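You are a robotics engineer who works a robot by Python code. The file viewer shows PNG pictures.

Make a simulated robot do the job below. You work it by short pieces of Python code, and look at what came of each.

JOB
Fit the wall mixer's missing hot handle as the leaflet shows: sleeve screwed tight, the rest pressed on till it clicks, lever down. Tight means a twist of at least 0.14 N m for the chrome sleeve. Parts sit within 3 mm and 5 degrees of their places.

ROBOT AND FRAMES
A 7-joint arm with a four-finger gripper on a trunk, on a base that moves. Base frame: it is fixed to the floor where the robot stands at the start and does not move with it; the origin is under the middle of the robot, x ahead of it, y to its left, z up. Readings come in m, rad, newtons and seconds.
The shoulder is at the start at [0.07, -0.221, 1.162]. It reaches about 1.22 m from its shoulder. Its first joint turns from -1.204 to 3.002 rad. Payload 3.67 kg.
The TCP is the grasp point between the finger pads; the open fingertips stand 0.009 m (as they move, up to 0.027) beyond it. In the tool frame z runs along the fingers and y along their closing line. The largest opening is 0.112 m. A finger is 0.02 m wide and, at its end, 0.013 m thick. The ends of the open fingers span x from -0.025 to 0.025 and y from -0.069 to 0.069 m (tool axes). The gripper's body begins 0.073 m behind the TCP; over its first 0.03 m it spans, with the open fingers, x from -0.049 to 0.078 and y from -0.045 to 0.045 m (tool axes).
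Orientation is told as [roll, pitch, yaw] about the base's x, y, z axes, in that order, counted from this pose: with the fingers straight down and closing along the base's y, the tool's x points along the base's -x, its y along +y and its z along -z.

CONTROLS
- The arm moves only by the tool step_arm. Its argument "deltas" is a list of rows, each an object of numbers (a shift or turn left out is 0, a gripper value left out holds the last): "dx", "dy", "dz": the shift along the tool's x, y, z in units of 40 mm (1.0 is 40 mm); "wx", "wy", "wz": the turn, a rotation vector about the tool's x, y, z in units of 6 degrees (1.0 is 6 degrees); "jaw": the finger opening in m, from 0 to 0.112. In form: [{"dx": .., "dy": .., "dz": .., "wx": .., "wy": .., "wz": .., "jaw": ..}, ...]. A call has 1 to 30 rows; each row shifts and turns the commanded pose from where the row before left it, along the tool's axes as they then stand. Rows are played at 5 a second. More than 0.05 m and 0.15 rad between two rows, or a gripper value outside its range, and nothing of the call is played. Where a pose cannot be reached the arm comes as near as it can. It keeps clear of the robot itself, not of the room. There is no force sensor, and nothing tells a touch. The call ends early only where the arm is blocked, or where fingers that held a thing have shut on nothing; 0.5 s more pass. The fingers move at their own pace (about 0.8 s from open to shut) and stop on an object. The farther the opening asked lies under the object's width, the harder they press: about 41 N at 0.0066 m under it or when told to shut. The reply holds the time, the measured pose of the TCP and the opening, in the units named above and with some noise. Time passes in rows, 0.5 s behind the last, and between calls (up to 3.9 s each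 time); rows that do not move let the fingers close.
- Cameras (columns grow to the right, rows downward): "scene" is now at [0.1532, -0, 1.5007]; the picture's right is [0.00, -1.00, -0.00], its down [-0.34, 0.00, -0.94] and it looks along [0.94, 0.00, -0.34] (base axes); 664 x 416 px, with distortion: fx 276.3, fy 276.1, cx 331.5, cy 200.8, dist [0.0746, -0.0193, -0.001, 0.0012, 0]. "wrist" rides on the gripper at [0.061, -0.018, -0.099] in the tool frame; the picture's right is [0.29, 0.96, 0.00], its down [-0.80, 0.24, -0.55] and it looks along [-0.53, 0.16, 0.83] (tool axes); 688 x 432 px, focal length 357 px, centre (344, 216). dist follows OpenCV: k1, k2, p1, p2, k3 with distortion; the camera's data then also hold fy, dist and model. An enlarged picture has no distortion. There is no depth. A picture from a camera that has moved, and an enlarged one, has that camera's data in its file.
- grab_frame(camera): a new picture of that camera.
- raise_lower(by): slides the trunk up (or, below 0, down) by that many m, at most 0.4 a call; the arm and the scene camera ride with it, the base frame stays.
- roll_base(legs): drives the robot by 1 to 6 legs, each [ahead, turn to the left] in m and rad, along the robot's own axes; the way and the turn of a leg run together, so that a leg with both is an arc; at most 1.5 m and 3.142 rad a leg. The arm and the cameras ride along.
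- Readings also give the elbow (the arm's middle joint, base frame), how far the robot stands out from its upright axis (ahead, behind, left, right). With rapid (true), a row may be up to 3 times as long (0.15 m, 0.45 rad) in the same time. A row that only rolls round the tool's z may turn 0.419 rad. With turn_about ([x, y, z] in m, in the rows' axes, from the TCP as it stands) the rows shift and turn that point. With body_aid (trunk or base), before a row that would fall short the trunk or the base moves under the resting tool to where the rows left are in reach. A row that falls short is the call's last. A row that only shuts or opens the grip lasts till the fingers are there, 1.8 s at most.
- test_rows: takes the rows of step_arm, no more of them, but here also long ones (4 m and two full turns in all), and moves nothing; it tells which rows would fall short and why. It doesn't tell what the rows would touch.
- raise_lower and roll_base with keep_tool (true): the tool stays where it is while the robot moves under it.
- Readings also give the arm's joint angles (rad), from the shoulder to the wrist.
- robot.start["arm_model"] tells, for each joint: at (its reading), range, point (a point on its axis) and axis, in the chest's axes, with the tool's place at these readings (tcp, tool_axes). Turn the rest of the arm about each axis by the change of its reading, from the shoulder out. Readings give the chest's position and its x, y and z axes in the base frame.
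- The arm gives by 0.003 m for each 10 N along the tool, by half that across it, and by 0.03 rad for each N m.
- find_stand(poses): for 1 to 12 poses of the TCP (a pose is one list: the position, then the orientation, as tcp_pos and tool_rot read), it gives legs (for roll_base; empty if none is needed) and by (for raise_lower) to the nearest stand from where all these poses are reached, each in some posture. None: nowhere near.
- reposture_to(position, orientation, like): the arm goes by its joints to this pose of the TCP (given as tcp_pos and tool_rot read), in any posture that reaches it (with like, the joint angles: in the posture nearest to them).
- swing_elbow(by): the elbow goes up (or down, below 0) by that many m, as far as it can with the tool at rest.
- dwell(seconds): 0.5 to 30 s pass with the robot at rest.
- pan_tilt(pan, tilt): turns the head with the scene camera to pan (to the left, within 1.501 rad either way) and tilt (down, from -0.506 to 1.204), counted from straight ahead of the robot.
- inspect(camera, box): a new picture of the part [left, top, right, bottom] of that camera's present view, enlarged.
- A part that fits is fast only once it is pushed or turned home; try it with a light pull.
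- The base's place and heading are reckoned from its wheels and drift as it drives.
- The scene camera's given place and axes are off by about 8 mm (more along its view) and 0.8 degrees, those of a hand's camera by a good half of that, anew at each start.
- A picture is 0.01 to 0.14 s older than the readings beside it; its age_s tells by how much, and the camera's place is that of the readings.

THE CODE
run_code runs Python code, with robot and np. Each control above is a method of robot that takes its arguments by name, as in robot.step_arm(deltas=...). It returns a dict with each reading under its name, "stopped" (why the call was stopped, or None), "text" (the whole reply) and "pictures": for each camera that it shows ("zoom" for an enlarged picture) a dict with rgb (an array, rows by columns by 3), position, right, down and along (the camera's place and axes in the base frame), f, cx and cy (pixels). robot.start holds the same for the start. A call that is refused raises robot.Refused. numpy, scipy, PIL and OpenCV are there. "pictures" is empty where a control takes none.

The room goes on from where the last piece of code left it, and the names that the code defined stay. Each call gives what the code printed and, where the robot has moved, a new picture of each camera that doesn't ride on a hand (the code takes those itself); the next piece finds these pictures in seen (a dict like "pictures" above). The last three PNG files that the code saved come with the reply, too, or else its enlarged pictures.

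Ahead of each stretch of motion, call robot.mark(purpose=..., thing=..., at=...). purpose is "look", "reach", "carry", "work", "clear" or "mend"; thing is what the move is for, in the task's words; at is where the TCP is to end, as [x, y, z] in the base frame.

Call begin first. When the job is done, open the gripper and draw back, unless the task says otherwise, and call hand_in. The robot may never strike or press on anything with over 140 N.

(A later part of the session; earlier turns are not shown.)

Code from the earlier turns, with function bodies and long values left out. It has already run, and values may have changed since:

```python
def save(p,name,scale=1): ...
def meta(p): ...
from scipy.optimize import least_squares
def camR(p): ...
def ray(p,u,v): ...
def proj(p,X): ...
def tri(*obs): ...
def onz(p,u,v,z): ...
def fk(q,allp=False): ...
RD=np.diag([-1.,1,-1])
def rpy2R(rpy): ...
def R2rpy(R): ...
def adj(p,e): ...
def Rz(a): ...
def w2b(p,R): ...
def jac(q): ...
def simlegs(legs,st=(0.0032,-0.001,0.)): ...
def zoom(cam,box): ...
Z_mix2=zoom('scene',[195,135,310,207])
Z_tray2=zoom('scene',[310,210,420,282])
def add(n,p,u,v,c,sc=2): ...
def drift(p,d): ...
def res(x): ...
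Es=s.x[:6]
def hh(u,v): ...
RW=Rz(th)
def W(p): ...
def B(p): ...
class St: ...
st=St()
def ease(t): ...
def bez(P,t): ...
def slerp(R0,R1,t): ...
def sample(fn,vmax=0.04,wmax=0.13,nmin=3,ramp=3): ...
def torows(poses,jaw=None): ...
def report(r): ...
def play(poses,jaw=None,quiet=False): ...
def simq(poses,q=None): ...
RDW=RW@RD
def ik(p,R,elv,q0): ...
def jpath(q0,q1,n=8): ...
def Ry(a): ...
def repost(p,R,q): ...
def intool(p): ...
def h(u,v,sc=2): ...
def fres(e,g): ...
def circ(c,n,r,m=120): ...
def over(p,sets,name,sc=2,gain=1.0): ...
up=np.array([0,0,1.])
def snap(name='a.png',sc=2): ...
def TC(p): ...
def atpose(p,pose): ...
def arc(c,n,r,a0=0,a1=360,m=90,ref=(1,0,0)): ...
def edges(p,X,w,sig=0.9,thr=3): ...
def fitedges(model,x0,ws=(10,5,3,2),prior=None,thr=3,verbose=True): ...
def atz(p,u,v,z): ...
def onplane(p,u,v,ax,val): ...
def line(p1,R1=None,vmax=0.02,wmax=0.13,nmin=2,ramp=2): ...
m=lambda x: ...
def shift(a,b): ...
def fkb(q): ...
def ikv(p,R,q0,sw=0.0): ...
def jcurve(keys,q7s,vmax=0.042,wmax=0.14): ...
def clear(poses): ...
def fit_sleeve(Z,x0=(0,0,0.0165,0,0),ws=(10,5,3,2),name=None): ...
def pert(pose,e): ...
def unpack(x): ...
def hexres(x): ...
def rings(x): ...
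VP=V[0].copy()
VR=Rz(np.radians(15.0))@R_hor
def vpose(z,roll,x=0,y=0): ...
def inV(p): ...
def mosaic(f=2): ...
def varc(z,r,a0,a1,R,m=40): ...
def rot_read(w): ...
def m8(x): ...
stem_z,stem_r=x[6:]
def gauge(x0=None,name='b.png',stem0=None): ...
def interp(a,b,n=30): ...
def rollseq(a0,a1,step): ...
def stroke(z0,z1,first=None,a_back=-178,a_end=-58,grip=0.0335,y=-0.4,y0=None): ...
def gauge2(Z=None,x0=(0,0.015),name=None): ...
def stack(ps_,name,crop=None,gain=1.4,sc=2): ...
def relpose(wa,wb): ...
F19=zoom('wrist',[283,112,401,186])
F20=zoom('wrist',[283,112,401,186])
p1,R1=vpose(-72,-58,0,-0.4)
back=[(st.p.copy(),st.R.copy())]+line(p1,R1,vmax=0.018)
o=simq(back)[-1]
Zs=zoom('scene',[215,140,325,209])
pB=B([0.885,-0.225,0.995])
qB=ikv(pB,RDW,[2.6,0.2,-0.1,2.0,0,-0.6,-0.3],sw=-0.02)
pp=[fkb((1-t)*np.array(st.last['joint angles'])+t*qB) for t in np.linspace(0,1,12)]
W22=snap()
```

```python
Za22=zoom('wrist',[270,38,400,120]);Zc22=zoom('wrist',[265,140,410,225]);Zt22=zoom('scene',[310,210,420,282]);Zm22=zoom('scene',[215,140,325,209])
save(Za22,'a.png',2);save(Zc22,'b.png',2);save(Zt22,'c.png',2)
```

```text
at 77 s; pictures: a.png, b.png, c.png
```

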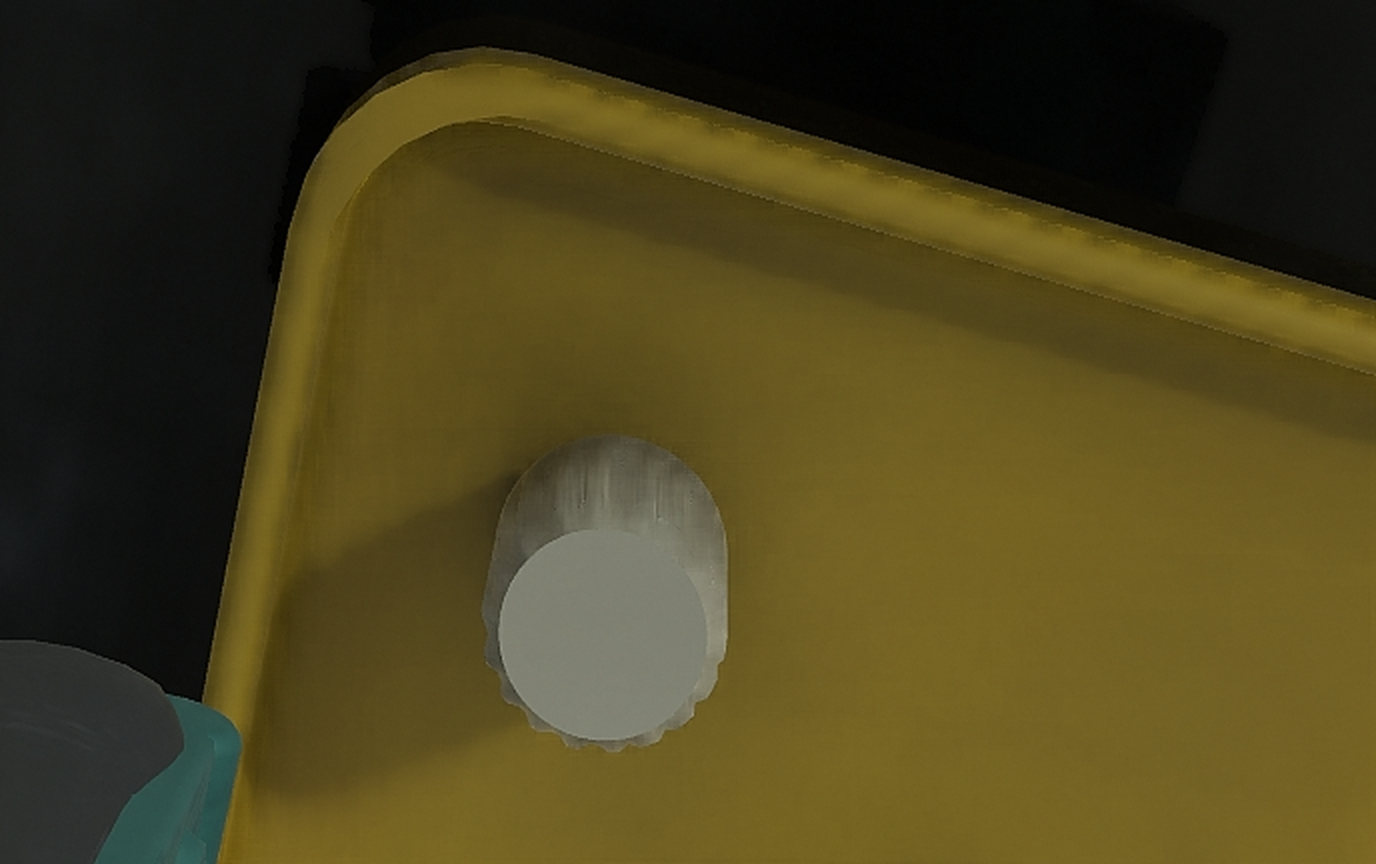

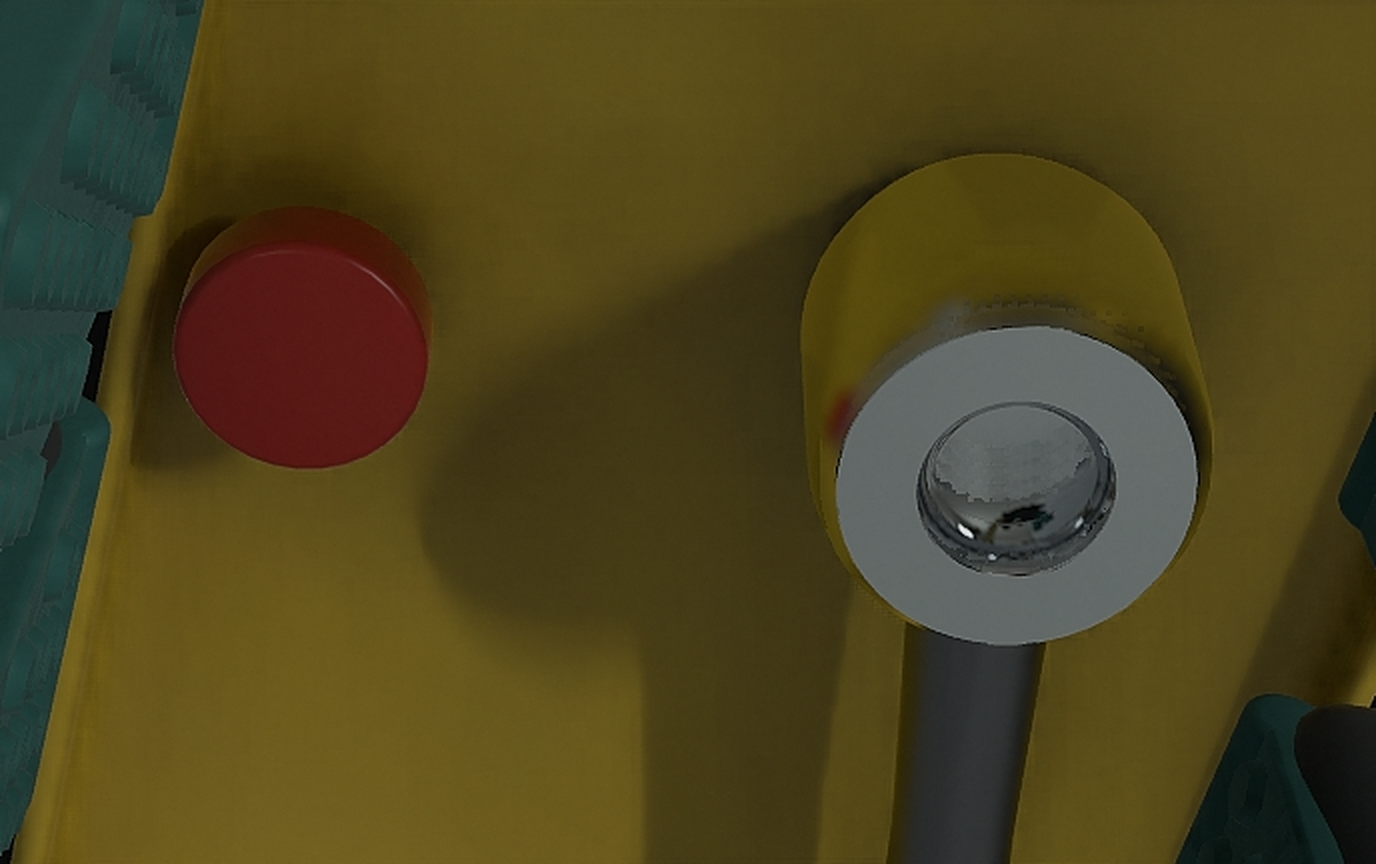

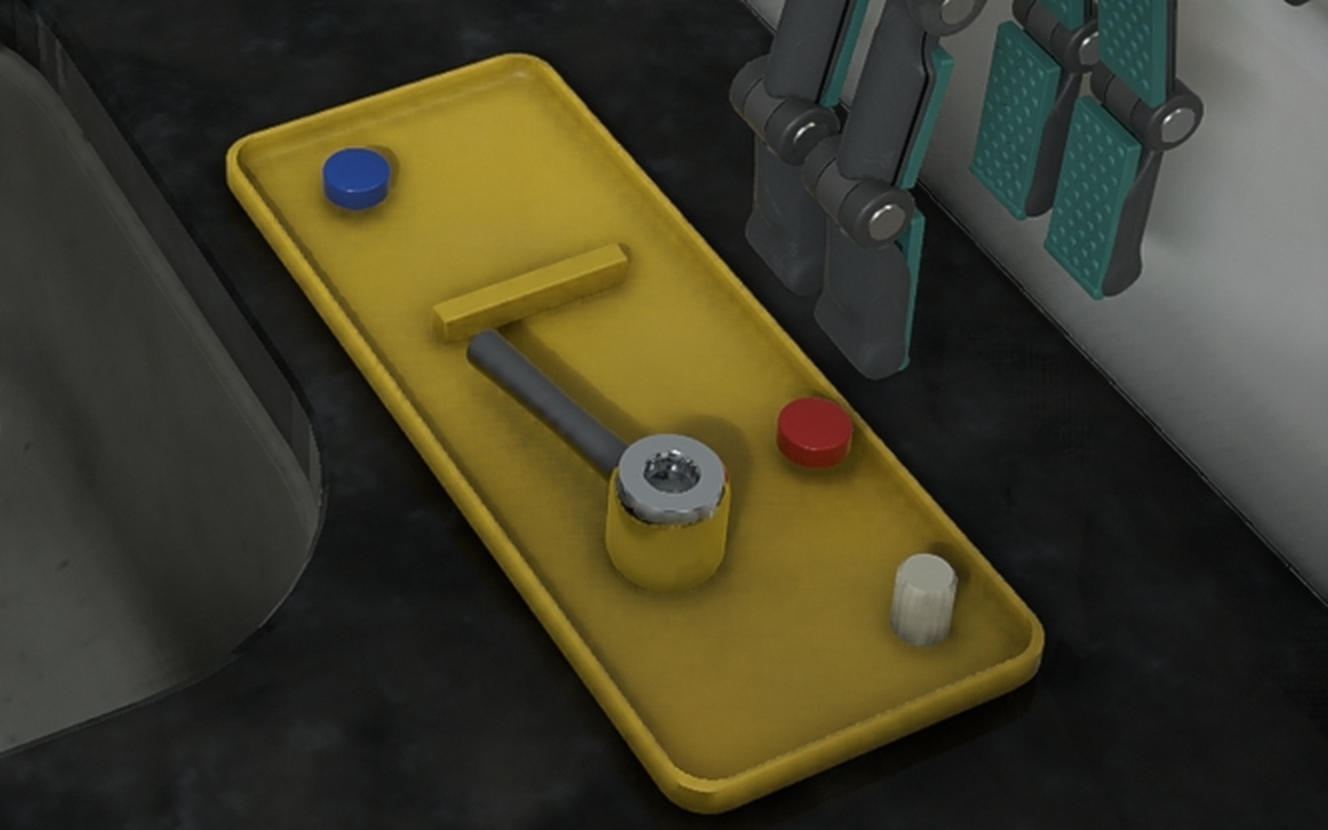

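```python
P22=pert(W22['cmd'],np.r_[0,0,0,rot_read(W22)])
ca,cc_,cw=atpose(Za22,P22),atpose(Zc22,P22),atpose(W22,P22)
T_=lambda X:P22[0]+P22[1]@np.array(X)
known=[(Zt22,T_([0.0248,-0.025,0.0255]),1095,299),(Zt22,T_([0.005,-0.025,0.0255]),1044,246),(Zt22,T_([-0.005,-0.025,0.0255]),1019,220),(Zt22,T_([-0.0248,-0.025,0.0255]),971,170),
 (Z_tray2,B([1.055,-0.2323,0.863]),587,167),(Z_mix2,VP+VR[:,2]*stem_z,797,444)]
pairs=dict(ad=((ca,603,634),(927,574)),red=((cc_,301,356),(815,424)),hub=((cc_,1017,489),(672,471)),blue=((cw,663,634),(357,171)),r1=((cw,580,524),(615,243)),r2=((cw,711,549),(433,307)))
def sres(e):
    r=[(e-Es)/np.r_[[0.004]*3,[0.005]*3]]
    for p,X,u,v in known:r.append((proj(adj(p,e),X)-h(u,v))/1.2)
    for (c,u,v),(a,b) in pairs.values(): 
        o1,d1=ray(c,*h(u,v));o2,d2=ray(adj(Zt22,e),*h(a,b));n=np.cross(d1,d2);r.append([(o1-o2)@n/np.linalg.norm(n)/0.0006])
    return np.concatenate(r)
s=least_squares(sres,Es,x_scale=1e-3);print(s.x,s.fun.round(1));Es2=s.x
PP={n:tri((c,*h(u,v)),(adj(Zt22,Es2),*h(a,b)))[0] for n,((c,u,v),(a,b)) in pairs.items()}
for n in PP:print(n,W(PP[n]))
zf=0.8432
m=lambda x:[(ca,arc([x[0],x[1],PP['ad'][2]],up,x[2]))]
x=fitedges(m,[*PP['ad'][:2],0.0065],ws=(5,3));print(W([*x[:2],0]),x[2]);PP['ad'][:2]=x[:2];r_ad=x[2]
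print('rim inner: right',W(onz(ca,*h(295,500),0.853)),'front',W(onz(ca,*h(700,175),0.853)),'right at cap',W(onz(cc_,*h(140,350),0.853)),W(onz(cc_,*h(60,800),0.853)))
sets=[circ(PP['ad'],up,r_ad,40),circ([*PP['ad'][:2],zf],up,0.0075,40),circ(PP['hub'],up,0.0135,40),circ([*PP['hub'][:2],zf],up,0.016,40),circ(PP['red'],up,0.01,40),circ(PP['red']-up*0.008,up,0.01,40)]
over(adj(Zt22,Es2),sets,'a.png');over(ca,sets,'b.png');over(cc_,sets,'c.png')
```

```text
[ 0.001  -0.0089  0.0062 -0.0089 -0.0024  0.004 ] [-0.2 -0.3  0.4 -1.   0.4  0.6 -0.1 -0.2 -0.1 -0.2 -0.2 -0.2 -0.3 -0.3  0.2  0.   0.2 -0.8 -0.1 -0.2  0.2  1.   0.4  0.3]
ad [ 0.8837 -0.2348  0.8604]
red [ 0.946  -0.242   0.8535]
hub [ 0.933  -0.1885  0.8715]
blue [ 1.0923 -0.1761  0.8524]
r1 [ 1.0329 -0.23    0.852 ]
r2 [ 1.031  -0.17    0.8526]
n 85 rms 0.22
[ 0.8838 -0.2348  0.    ] 0.006336241519305094
rim inner: right [ 0.8831 -0.2547  0.853 ] front [ 0.8585 -0.2357  0.853 ] right at cap [ 0.9493 -0.2543  0.853 ] [ 0.9935 -0.253   0.853 ]
at 77 s; pictures: a.png, b.png, c.png
```

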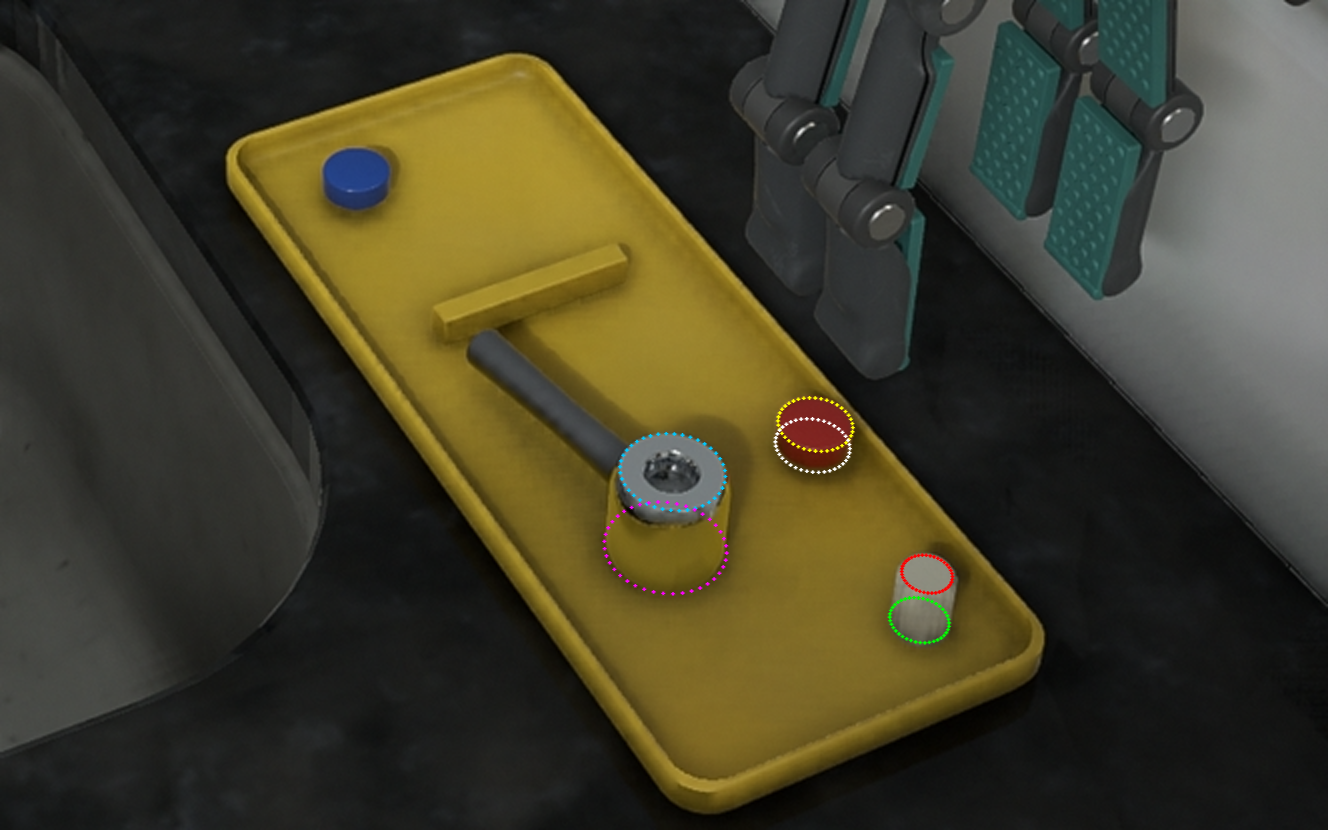

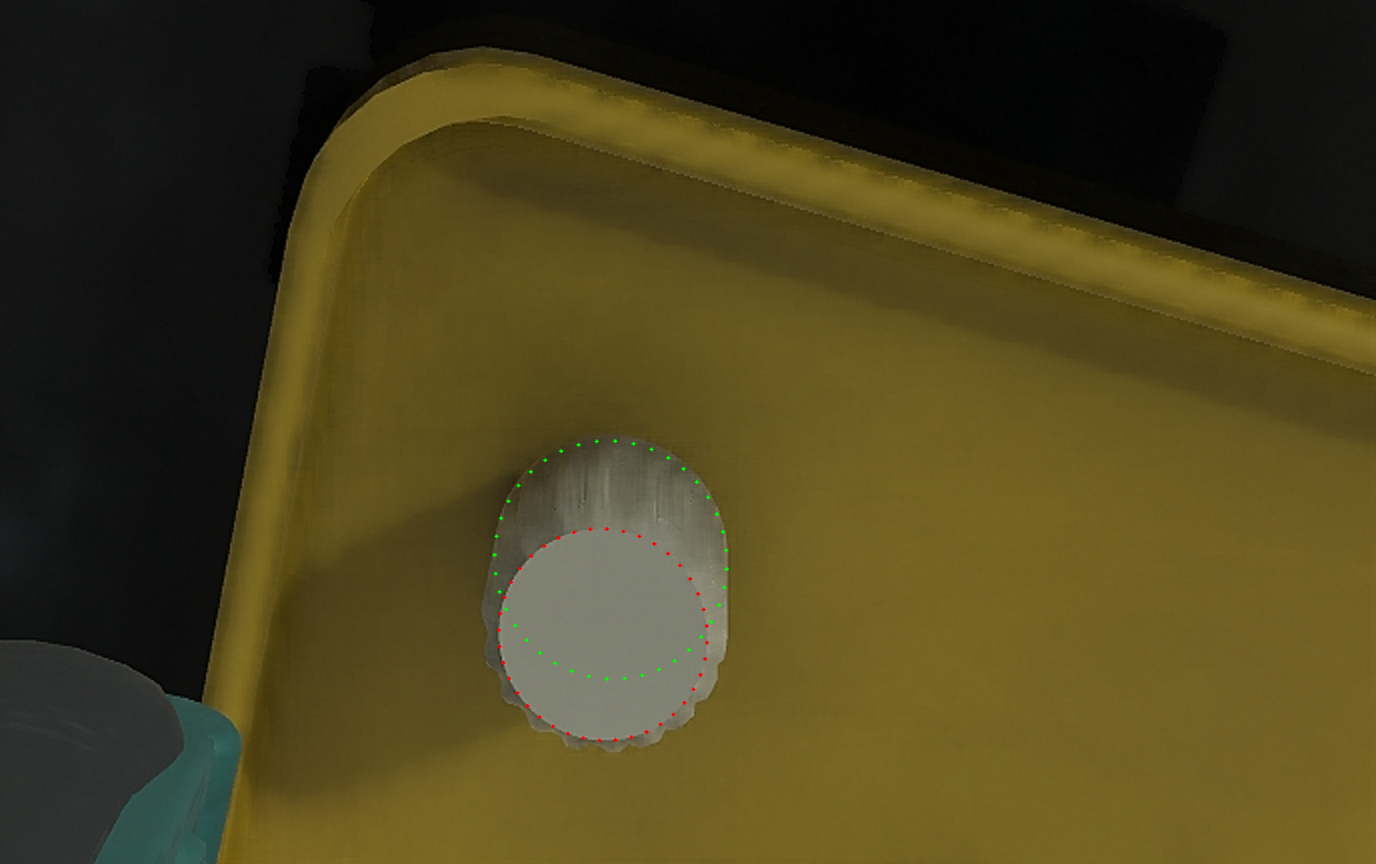

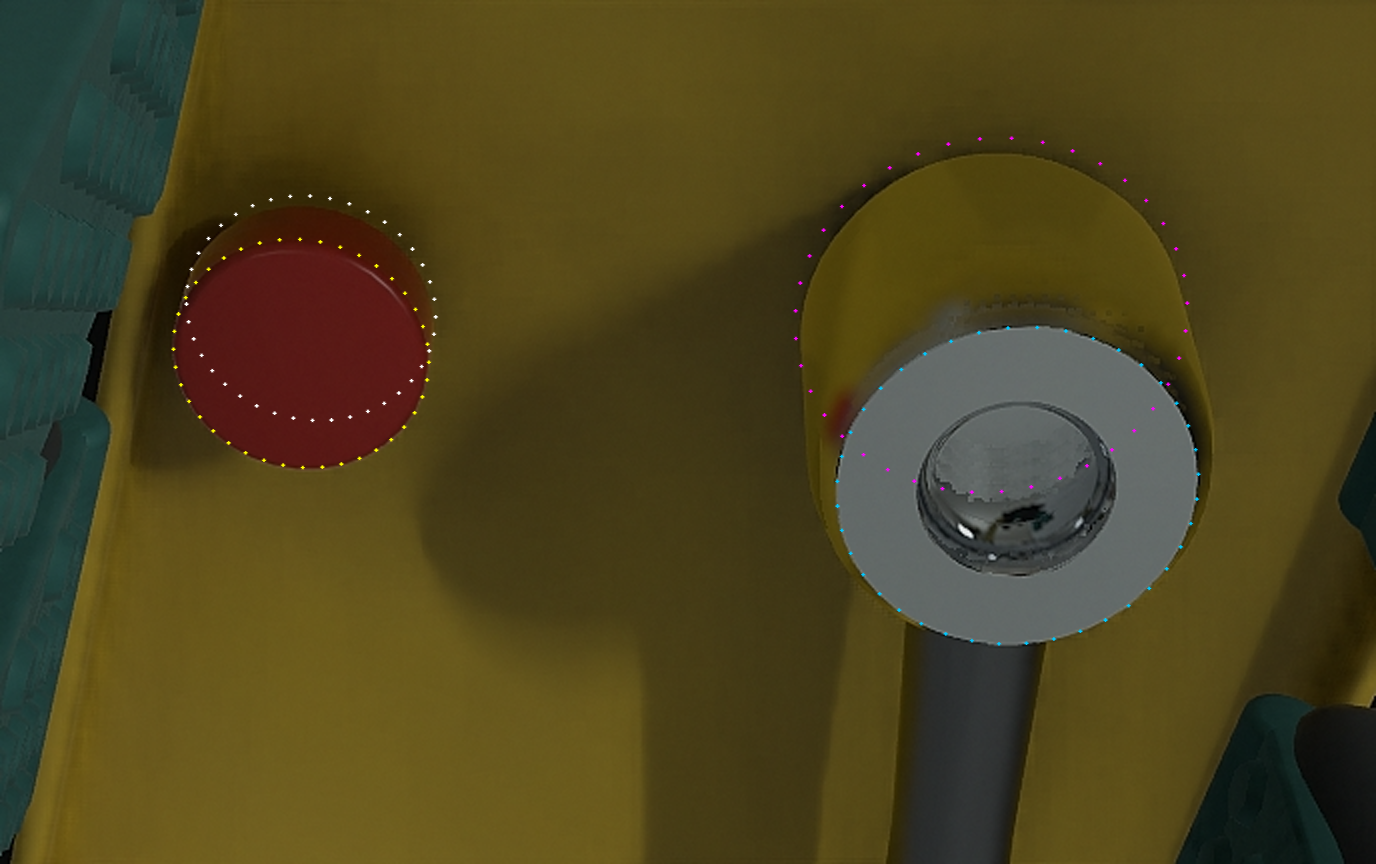

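```python
p0,R0=st.p.copy(),st.R.copy();a=PP['ad']
ctrl=[p0,np.array([a[0],a[1],0.95]),np.array([a[0],a[1],0.8855])]
r=play(sample(lambda t:(bez(ctrl,t),R0),vmax=0.028),jaw=0.028)
W23=snap();Z23=zoom('wrist',[283,140,401,214]);T=TC(Z23)
m=lambda x:[(T,arc(x[:3],[0,0,1],r_ad))]
x=fitedges(m,[0,0,0.025],ws=(25,10,4,2));print(x*1000);ad_t=x
over(T,[m(x)[0][1]],'b.png')
print('tri',W(tri((ca,*proj(ca,PP['ad'])),(atpose(Z23,W23['cmd']),*proj(T,ad_t)))[0]))
Zs=zoom('scene',[345,215,435,280]);cs=adj(Zs,Es2)
tips=np.array([st.p+st.R@[x_,y_,0.027] for x_ in (-.0248,-.005,.005,.0248) for y_ in (-.014,.014)])
over(cs,[circ(PP['ad'],up,r_ad,30),tips],'c.png')
```

```text
t 78.2 stopped None | cmdW [ 0.8838 -0.2348  0.8855] measW [ 0.8826 -0.235   0.89  ] | err tool mm [ 1.3 -0.2 -4.5] mrad [-4.  -2.   0.3] | grip 0.0277
   q [2.515, 0.255, -0.272, 2.117, -0.099, -0.354, -0.284] elbowW [ 0.6899 -0.1793  1.5466] chest [0.2444, 0.2608, 1.1622]
cam-derived tcp err (tool mm) [-0.7 -0.5 -4.2] mrad [-3.2 -6.3  0.9]
fk tcp err (tool mm) [ 0.3  1.3 -3.9] mrad [-3.3 -5.7  4.7]
n 0 rms nan
[ 0.  0. 25.]
tri [ 0.8838 -0.2348  0.8605]
at 78 s; pictures: scene, a.png, b.png, c.png
```

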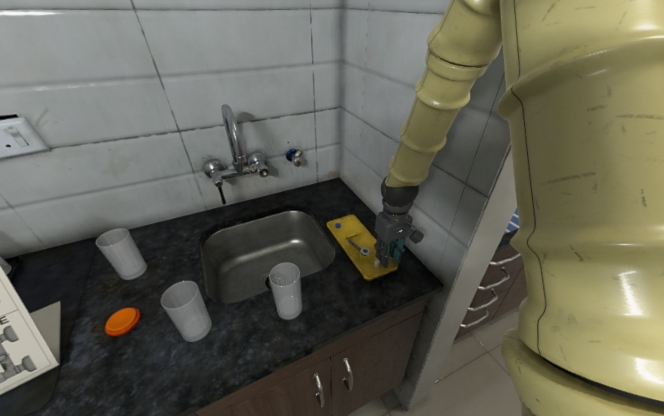

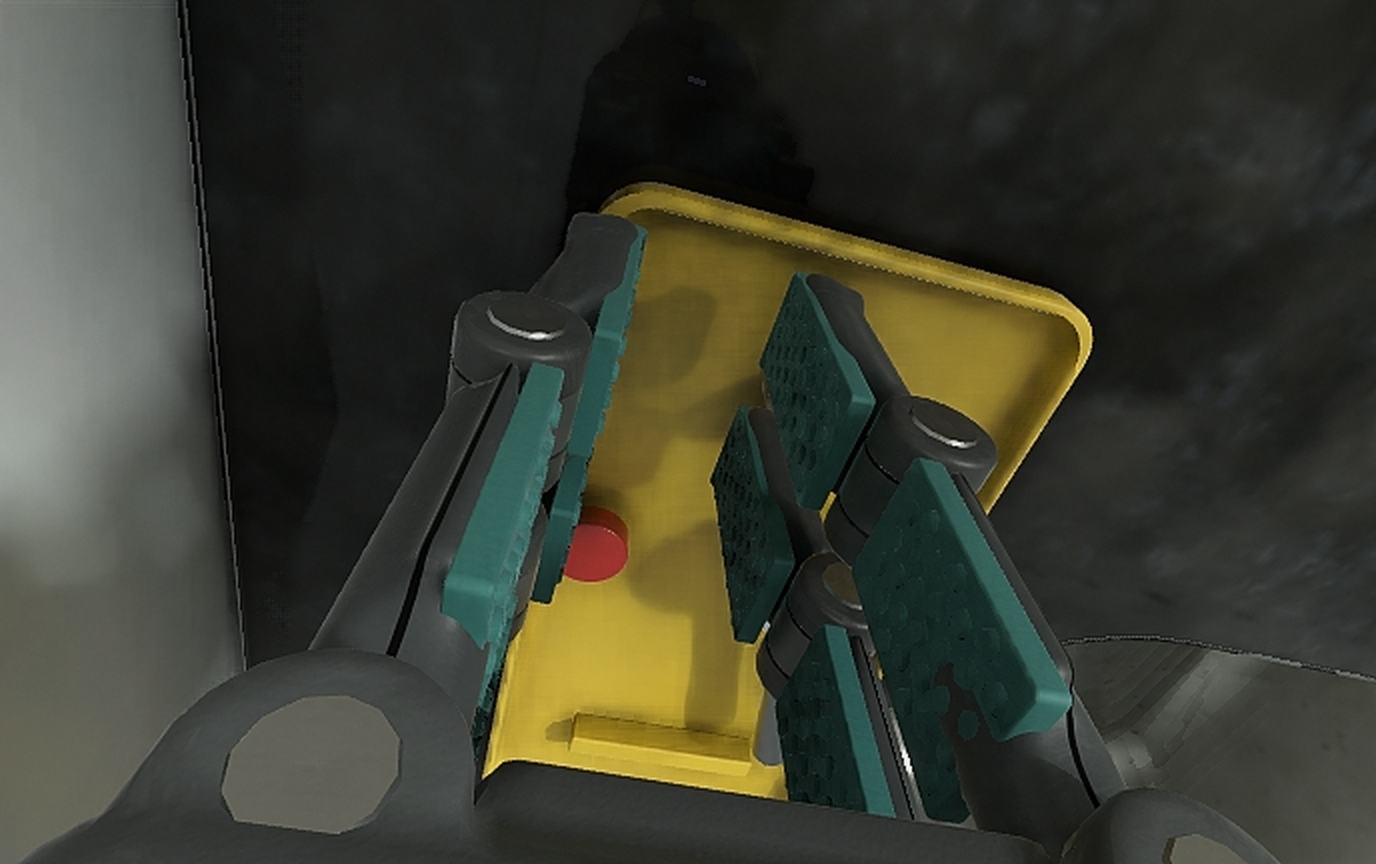

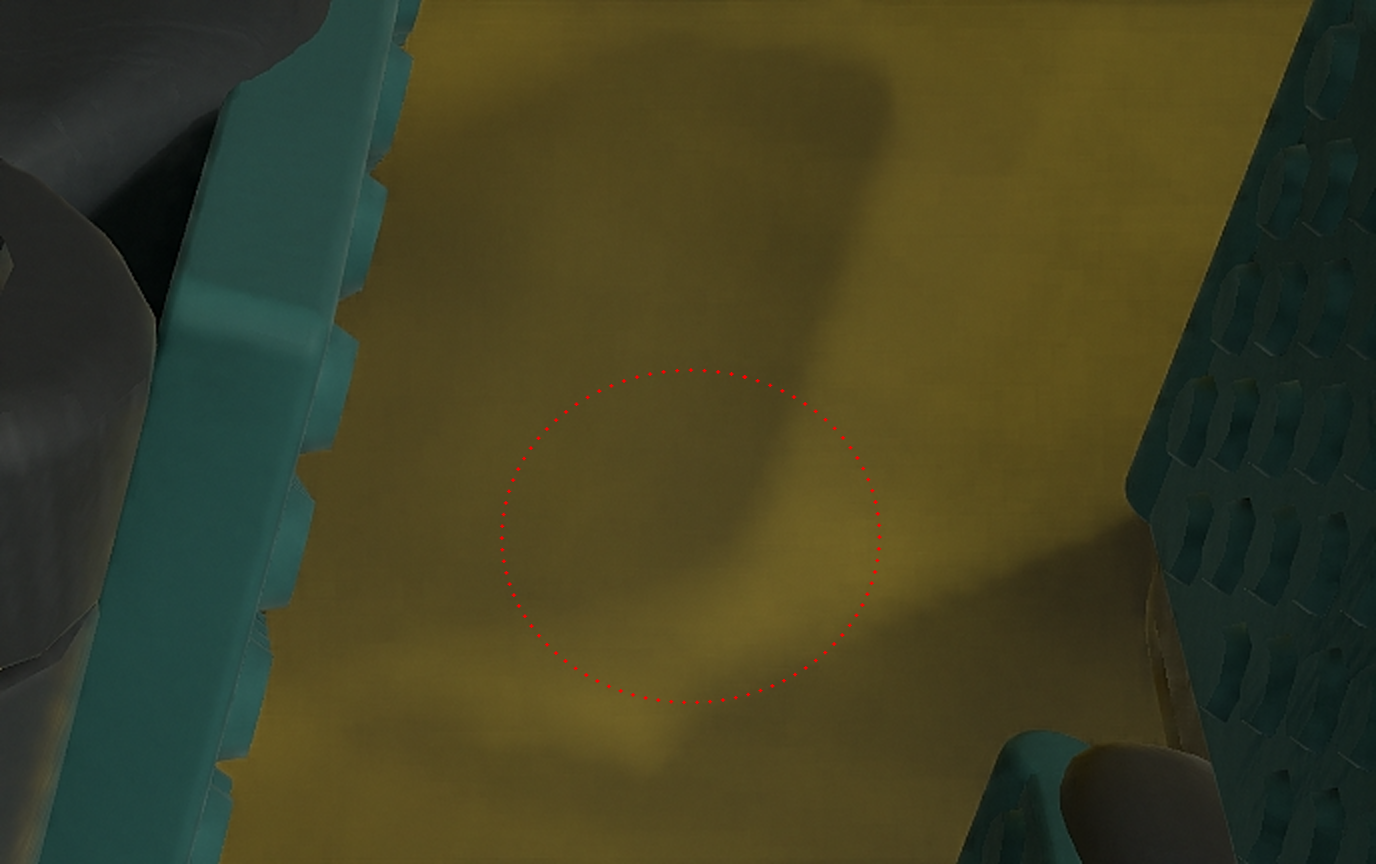

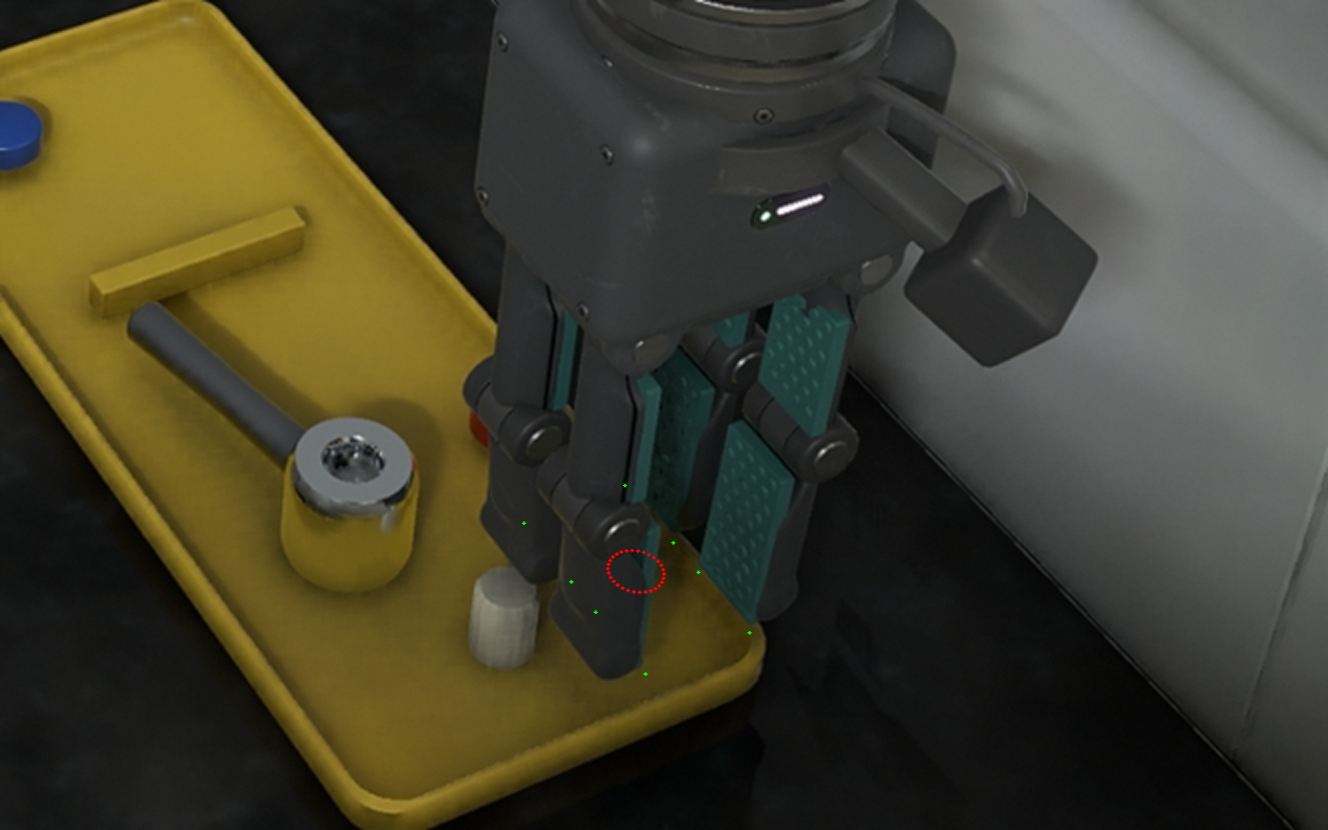

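```python
Zs=zoom('scene',[350,235,420,285]);cs=adj(Zs,Es2);print(Zs['f'])
X=onz(adj(zoom('scene',[345,215,435,280]),Es2),*h(505,587),0.8604);print(W(X),'in tool',st.R.T@(X-st.p)*1000)
over(cs,[circ(X,up,r_ad,24),circ(X-up*0.018,up,0.0075,24)],'a.png',gain=1.4)
Zx=zoom('wrist',[330,160,445,232]);over(atpose(Zx,(st.p+up*0.004,st.R)),[circ(X,up,r_ad,24),circ(X-up*0.018,up,0.0075,24)],'b.png',gain=1.8)
c23=atpose(W23,pert(W23['cmd'],np.r_[0,0,-0.004,rot_read(W23)]))
print([( (proj(c23,PP[n])+.5)*2).round(0) for n in ('red','r1','r2')])
```

```text
2305.8
[ 0.8925 -0.2052  0.8604] in tool [-8.637  29.6348 25.1   ]
[array([589., 552.]), array([570., 748.]), array([748., 774.])]
at 78 s; pictures: a.png, b.png
```

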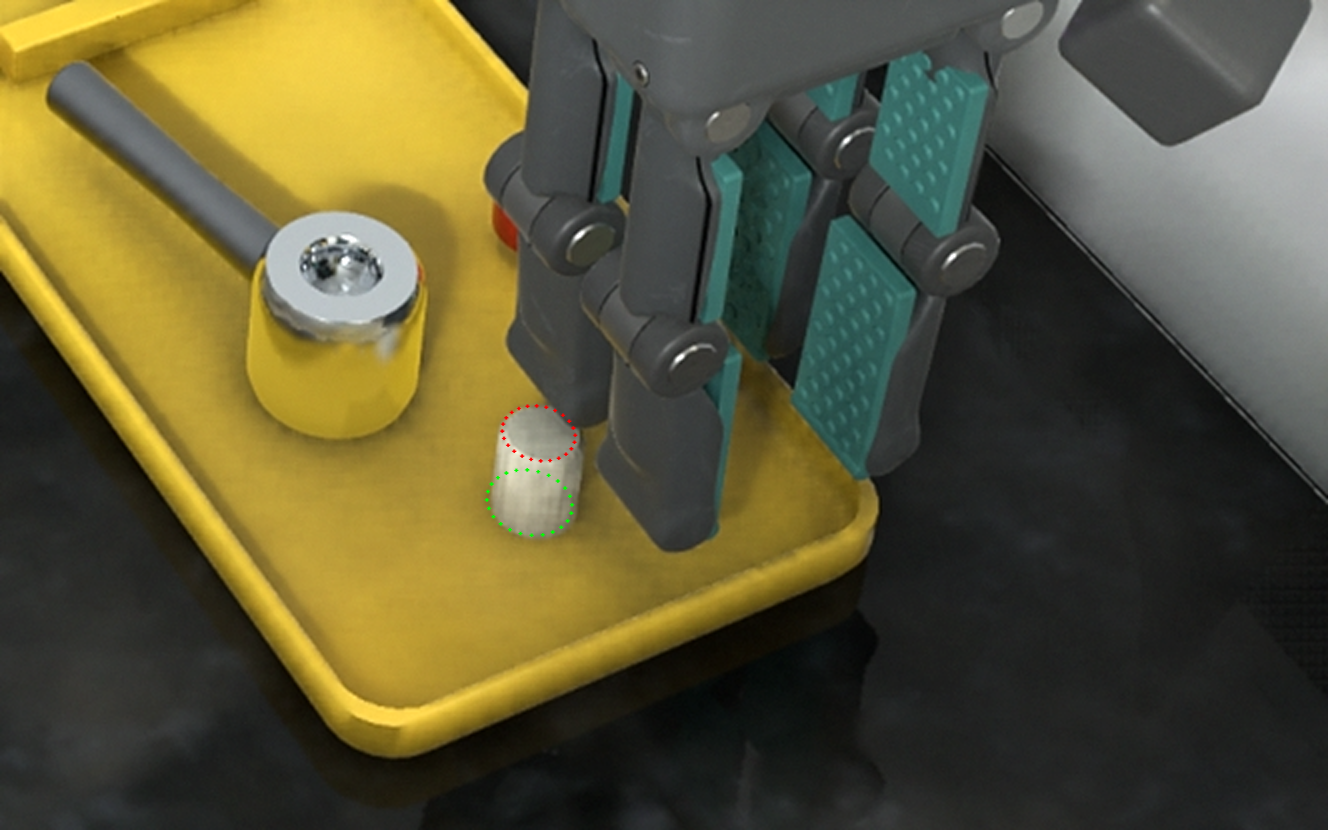

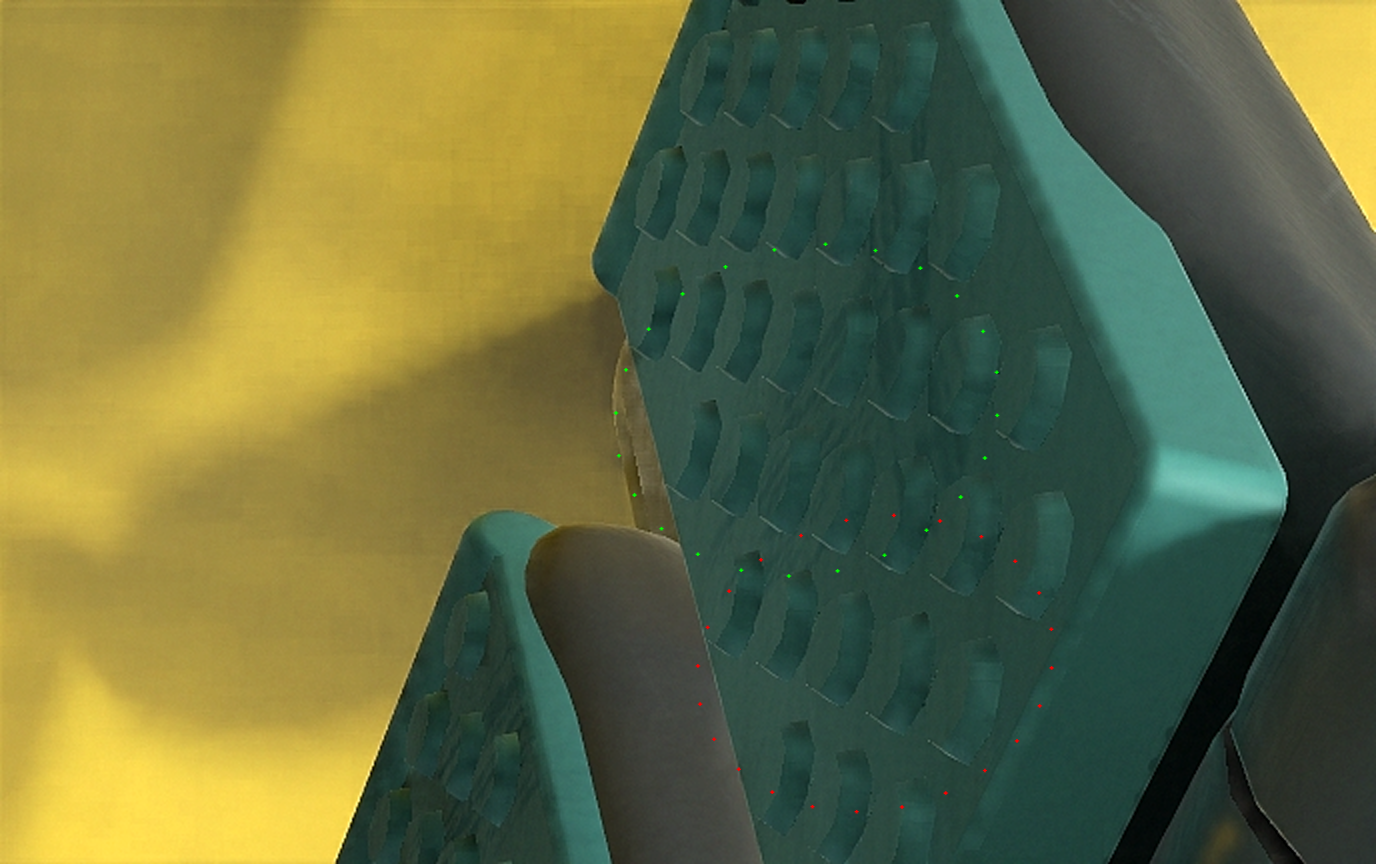

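```python
a=B([0.892,-0.2057,0.8604]);Ra=RW@Rz(np.radians(12))@RD
robot.mark(purpose='mend',thing='white splined adapter',at=[float(a[0]),float(a[1]),0.894])
p0,R0=st.p.copy(),st.R.copy()
ctrl=[p0,p0+up*0.018,p0+up*0.024,np.array([a[0],a[1],0.912]),np.array([a[0],a[1],0.894])]
poses=sample(lambda t:(bez(ctrl,t),slerp(R0,Ra,ease(np.clip((t-0.2)/0.6,0,1)))),vmax=0.009,wmax=0.08,ramp=1.5)
print([(W(p)*1000).round(1) for p,_ in poses])
r=play(poses,jaw=0.024)
W24=snap();Z24=zoom('wrist',[283,130,401,204]);T=TC(Z24)
m=lambda x:[(T,arc(x[:3],[0,0,1],r_ad))]
x=fitedges(m,[0,0,0.0336],ws=(25,10,4,2));print(x*1000);ad_t=x
over(T,[m(x)[0][1]],'b.png')
Zs=zoom('scene',[345,215,435,280]);over(adj(Zs,Es2),[circ(a,up,r_ad,30)],'c.png')
```

```text
[array([ 883.9, -234.8,  889.2]), array([ 884.1, -234. ,  897.1]), array([ 885.1, -230.4,  903.7]), array([ 886.6, -224.9,  906.4]), array([ 888.6, -217.8,  906.6]), array([ 890.6, -210.7,  903.8]), array([ 891.9, -206.2,  897.6]), array([ 892. , -205.7,  894. ])]
t 80.1 stopped None | cmdW [ 0.892  -0.2057  0.894 ] measW [ 0.8926 -0.206   0.8942] | err tool mm [-0.6 -0.4 -0.2] mrad [-2.  -1.   1.8] | grip 0.0236
   q [2.52, 0.239, -0.215, 2.124, -0.175, -0.367, -0.372] elbowW [ 0.6902 -0.1688  1.5504] chest [0.2459, 0.2591, 1.1617]
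cam-derived tcp err (tool mm) [-1.5 -0.4 -0.2] mrad [-0.9 -2.   1.7]
fk tcp err (tool mm) [0.7 0.3 1. ] mrad [-2.5  1.   0.4]
n 85 rms 0.34
[ 1.3358 -0.3119 31.9692]
at 80 s; pictures: scene, a.png, b.png, c.png
```

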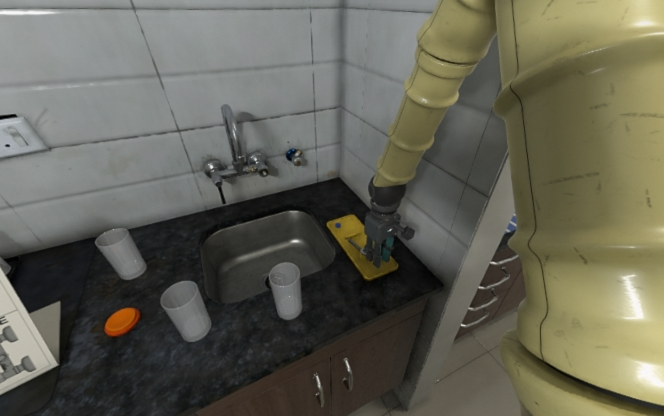

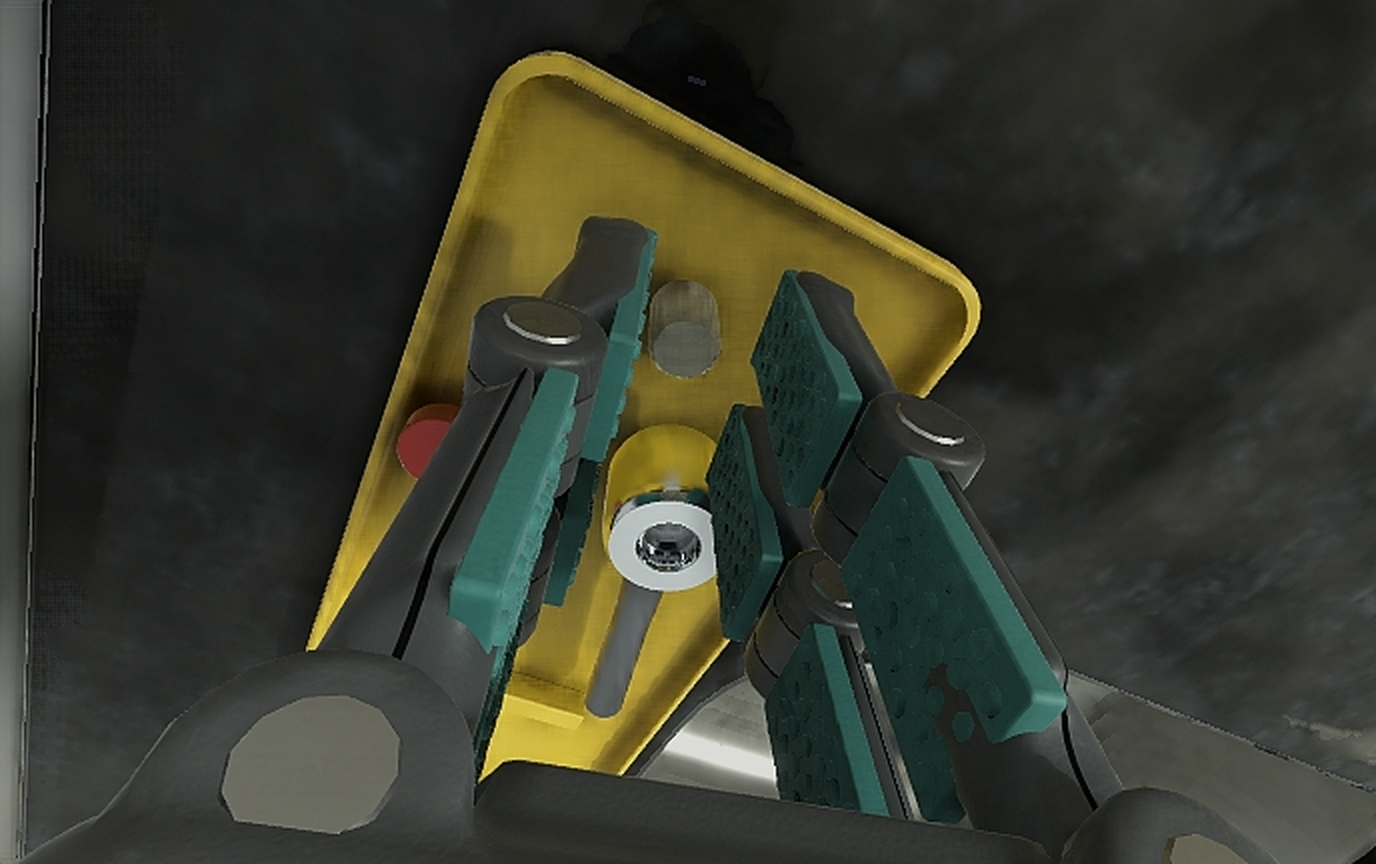

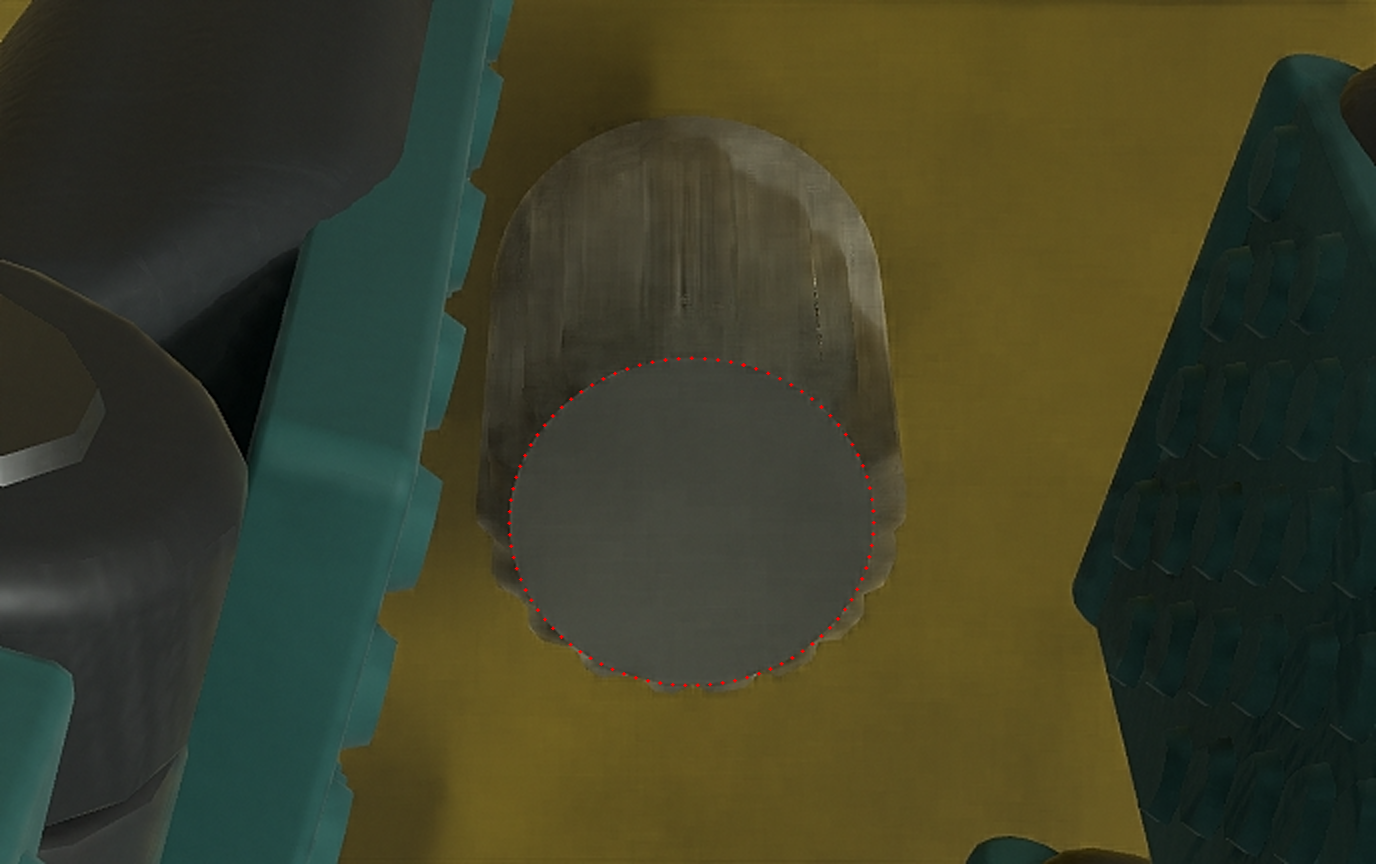

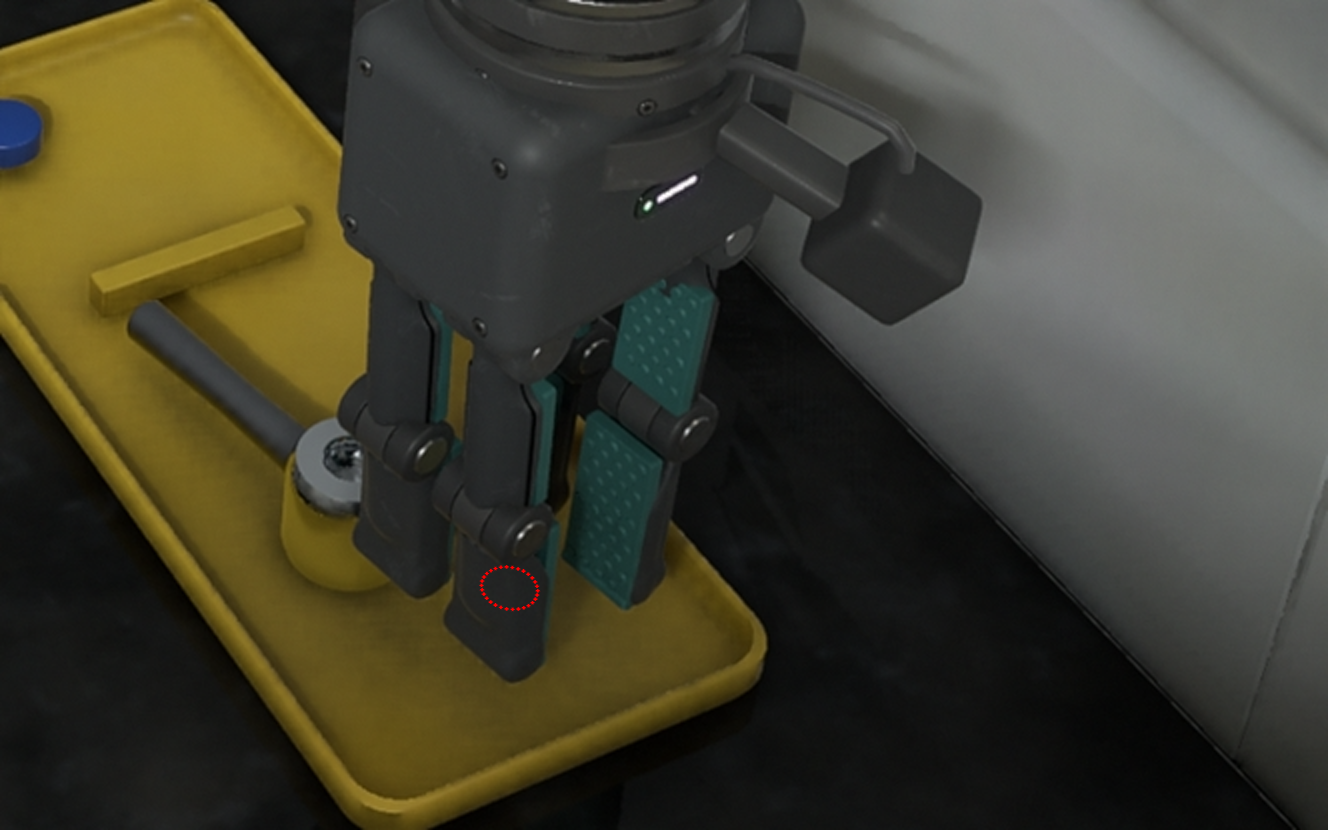

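```python
Zh24=zoom('wrist',[270,225,400,310]);P24=pert(W24['cmd'],np.r_[0,0,0,rot_read(W24)]);ch=atpose(Zh24,P24)
m=lambda x:[(cc_,arc(x[:3],up,x[3])),(ch,arc(x[:3],up,x[3],140,400,70,RW[:,0]))]
x=fitedges(m,[*PP['hub'],0.0135],ws=(12,6,3,2));print('hub',W(x[:3]),x[3]);HUB=x[:3].copy();r_hub=x[3]
ang=[np.degrees(np.arctan2(*(atz(T,u,v,0.0342)-[0.0013,-0.0003,0])[[1,0]])) for u,v in [(497,582),(540,635),(598,673),(668,692),(728,690),(800,667),(848,633),(887,585)]];print(np.round(ang,1))
robot.mark(purpose='reach',thing='white splined adapter',at=(st.p+st.R@[0.0008,-0.0002,0.0138]).tolist())
p0,R0=st.p.copy(),st.R.copy()
ctrl=[p0,p0+R0@[0.0008,-0.0002,0.004],p0+R0@[0.0008,-0.0002,0.0138]]
poses=sample(lambda t:(bez(ctrl,t),R0),vmax=0.008,ramp=2);poses=poses+[poses[-1]]*2
r=play(poses,jaw=[None]*(len(poses)-1)+[0.005])
W25=snap();Z25=zoom('wrist',[283,140,401,214]);T=TC(Z25)
over(T,[arc([0,0,0.019],[0,0,1],r_ad,0,360,30),arc([0,0,0.037],[0,0,1],0.0075,0,360,30)],'b.png',gain=1.4)
```

```text
n 145 rms 0.47
hub [ 0.9334 -0.1883  0.8707] 0.013548873565217518
[-132.  -151.5 -170.7  169.8  153.9  133.7  117.6  100.3]
t 81.7 stopped None | cmdW [ 0.8913 -0.2061  0.8802] measW [ 0.8911 -0.2052  0.8793] | err tool mm [0.  0.8 0.9] mrad [-4.  -1.   1.8] | grip 0.0105
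   q [2.494, 0.244, -0.213, 2.121, -0.175, -0.344, -0.372] elbowW [ 0.6989 -0.1646  1.542 ] chest [0.2457, 0.2592, 1.1617]
cam-derived tcp err (tool mm) [-1.  -1.1 -0.4] mrad [-3.9 -1.5 -0.2]
fk tcp err (tool mm) [0.4 0.  0.7] mrad [-3.2  0.5  2. ]
at 82 s; pictures: scene, a.png, b.png
```

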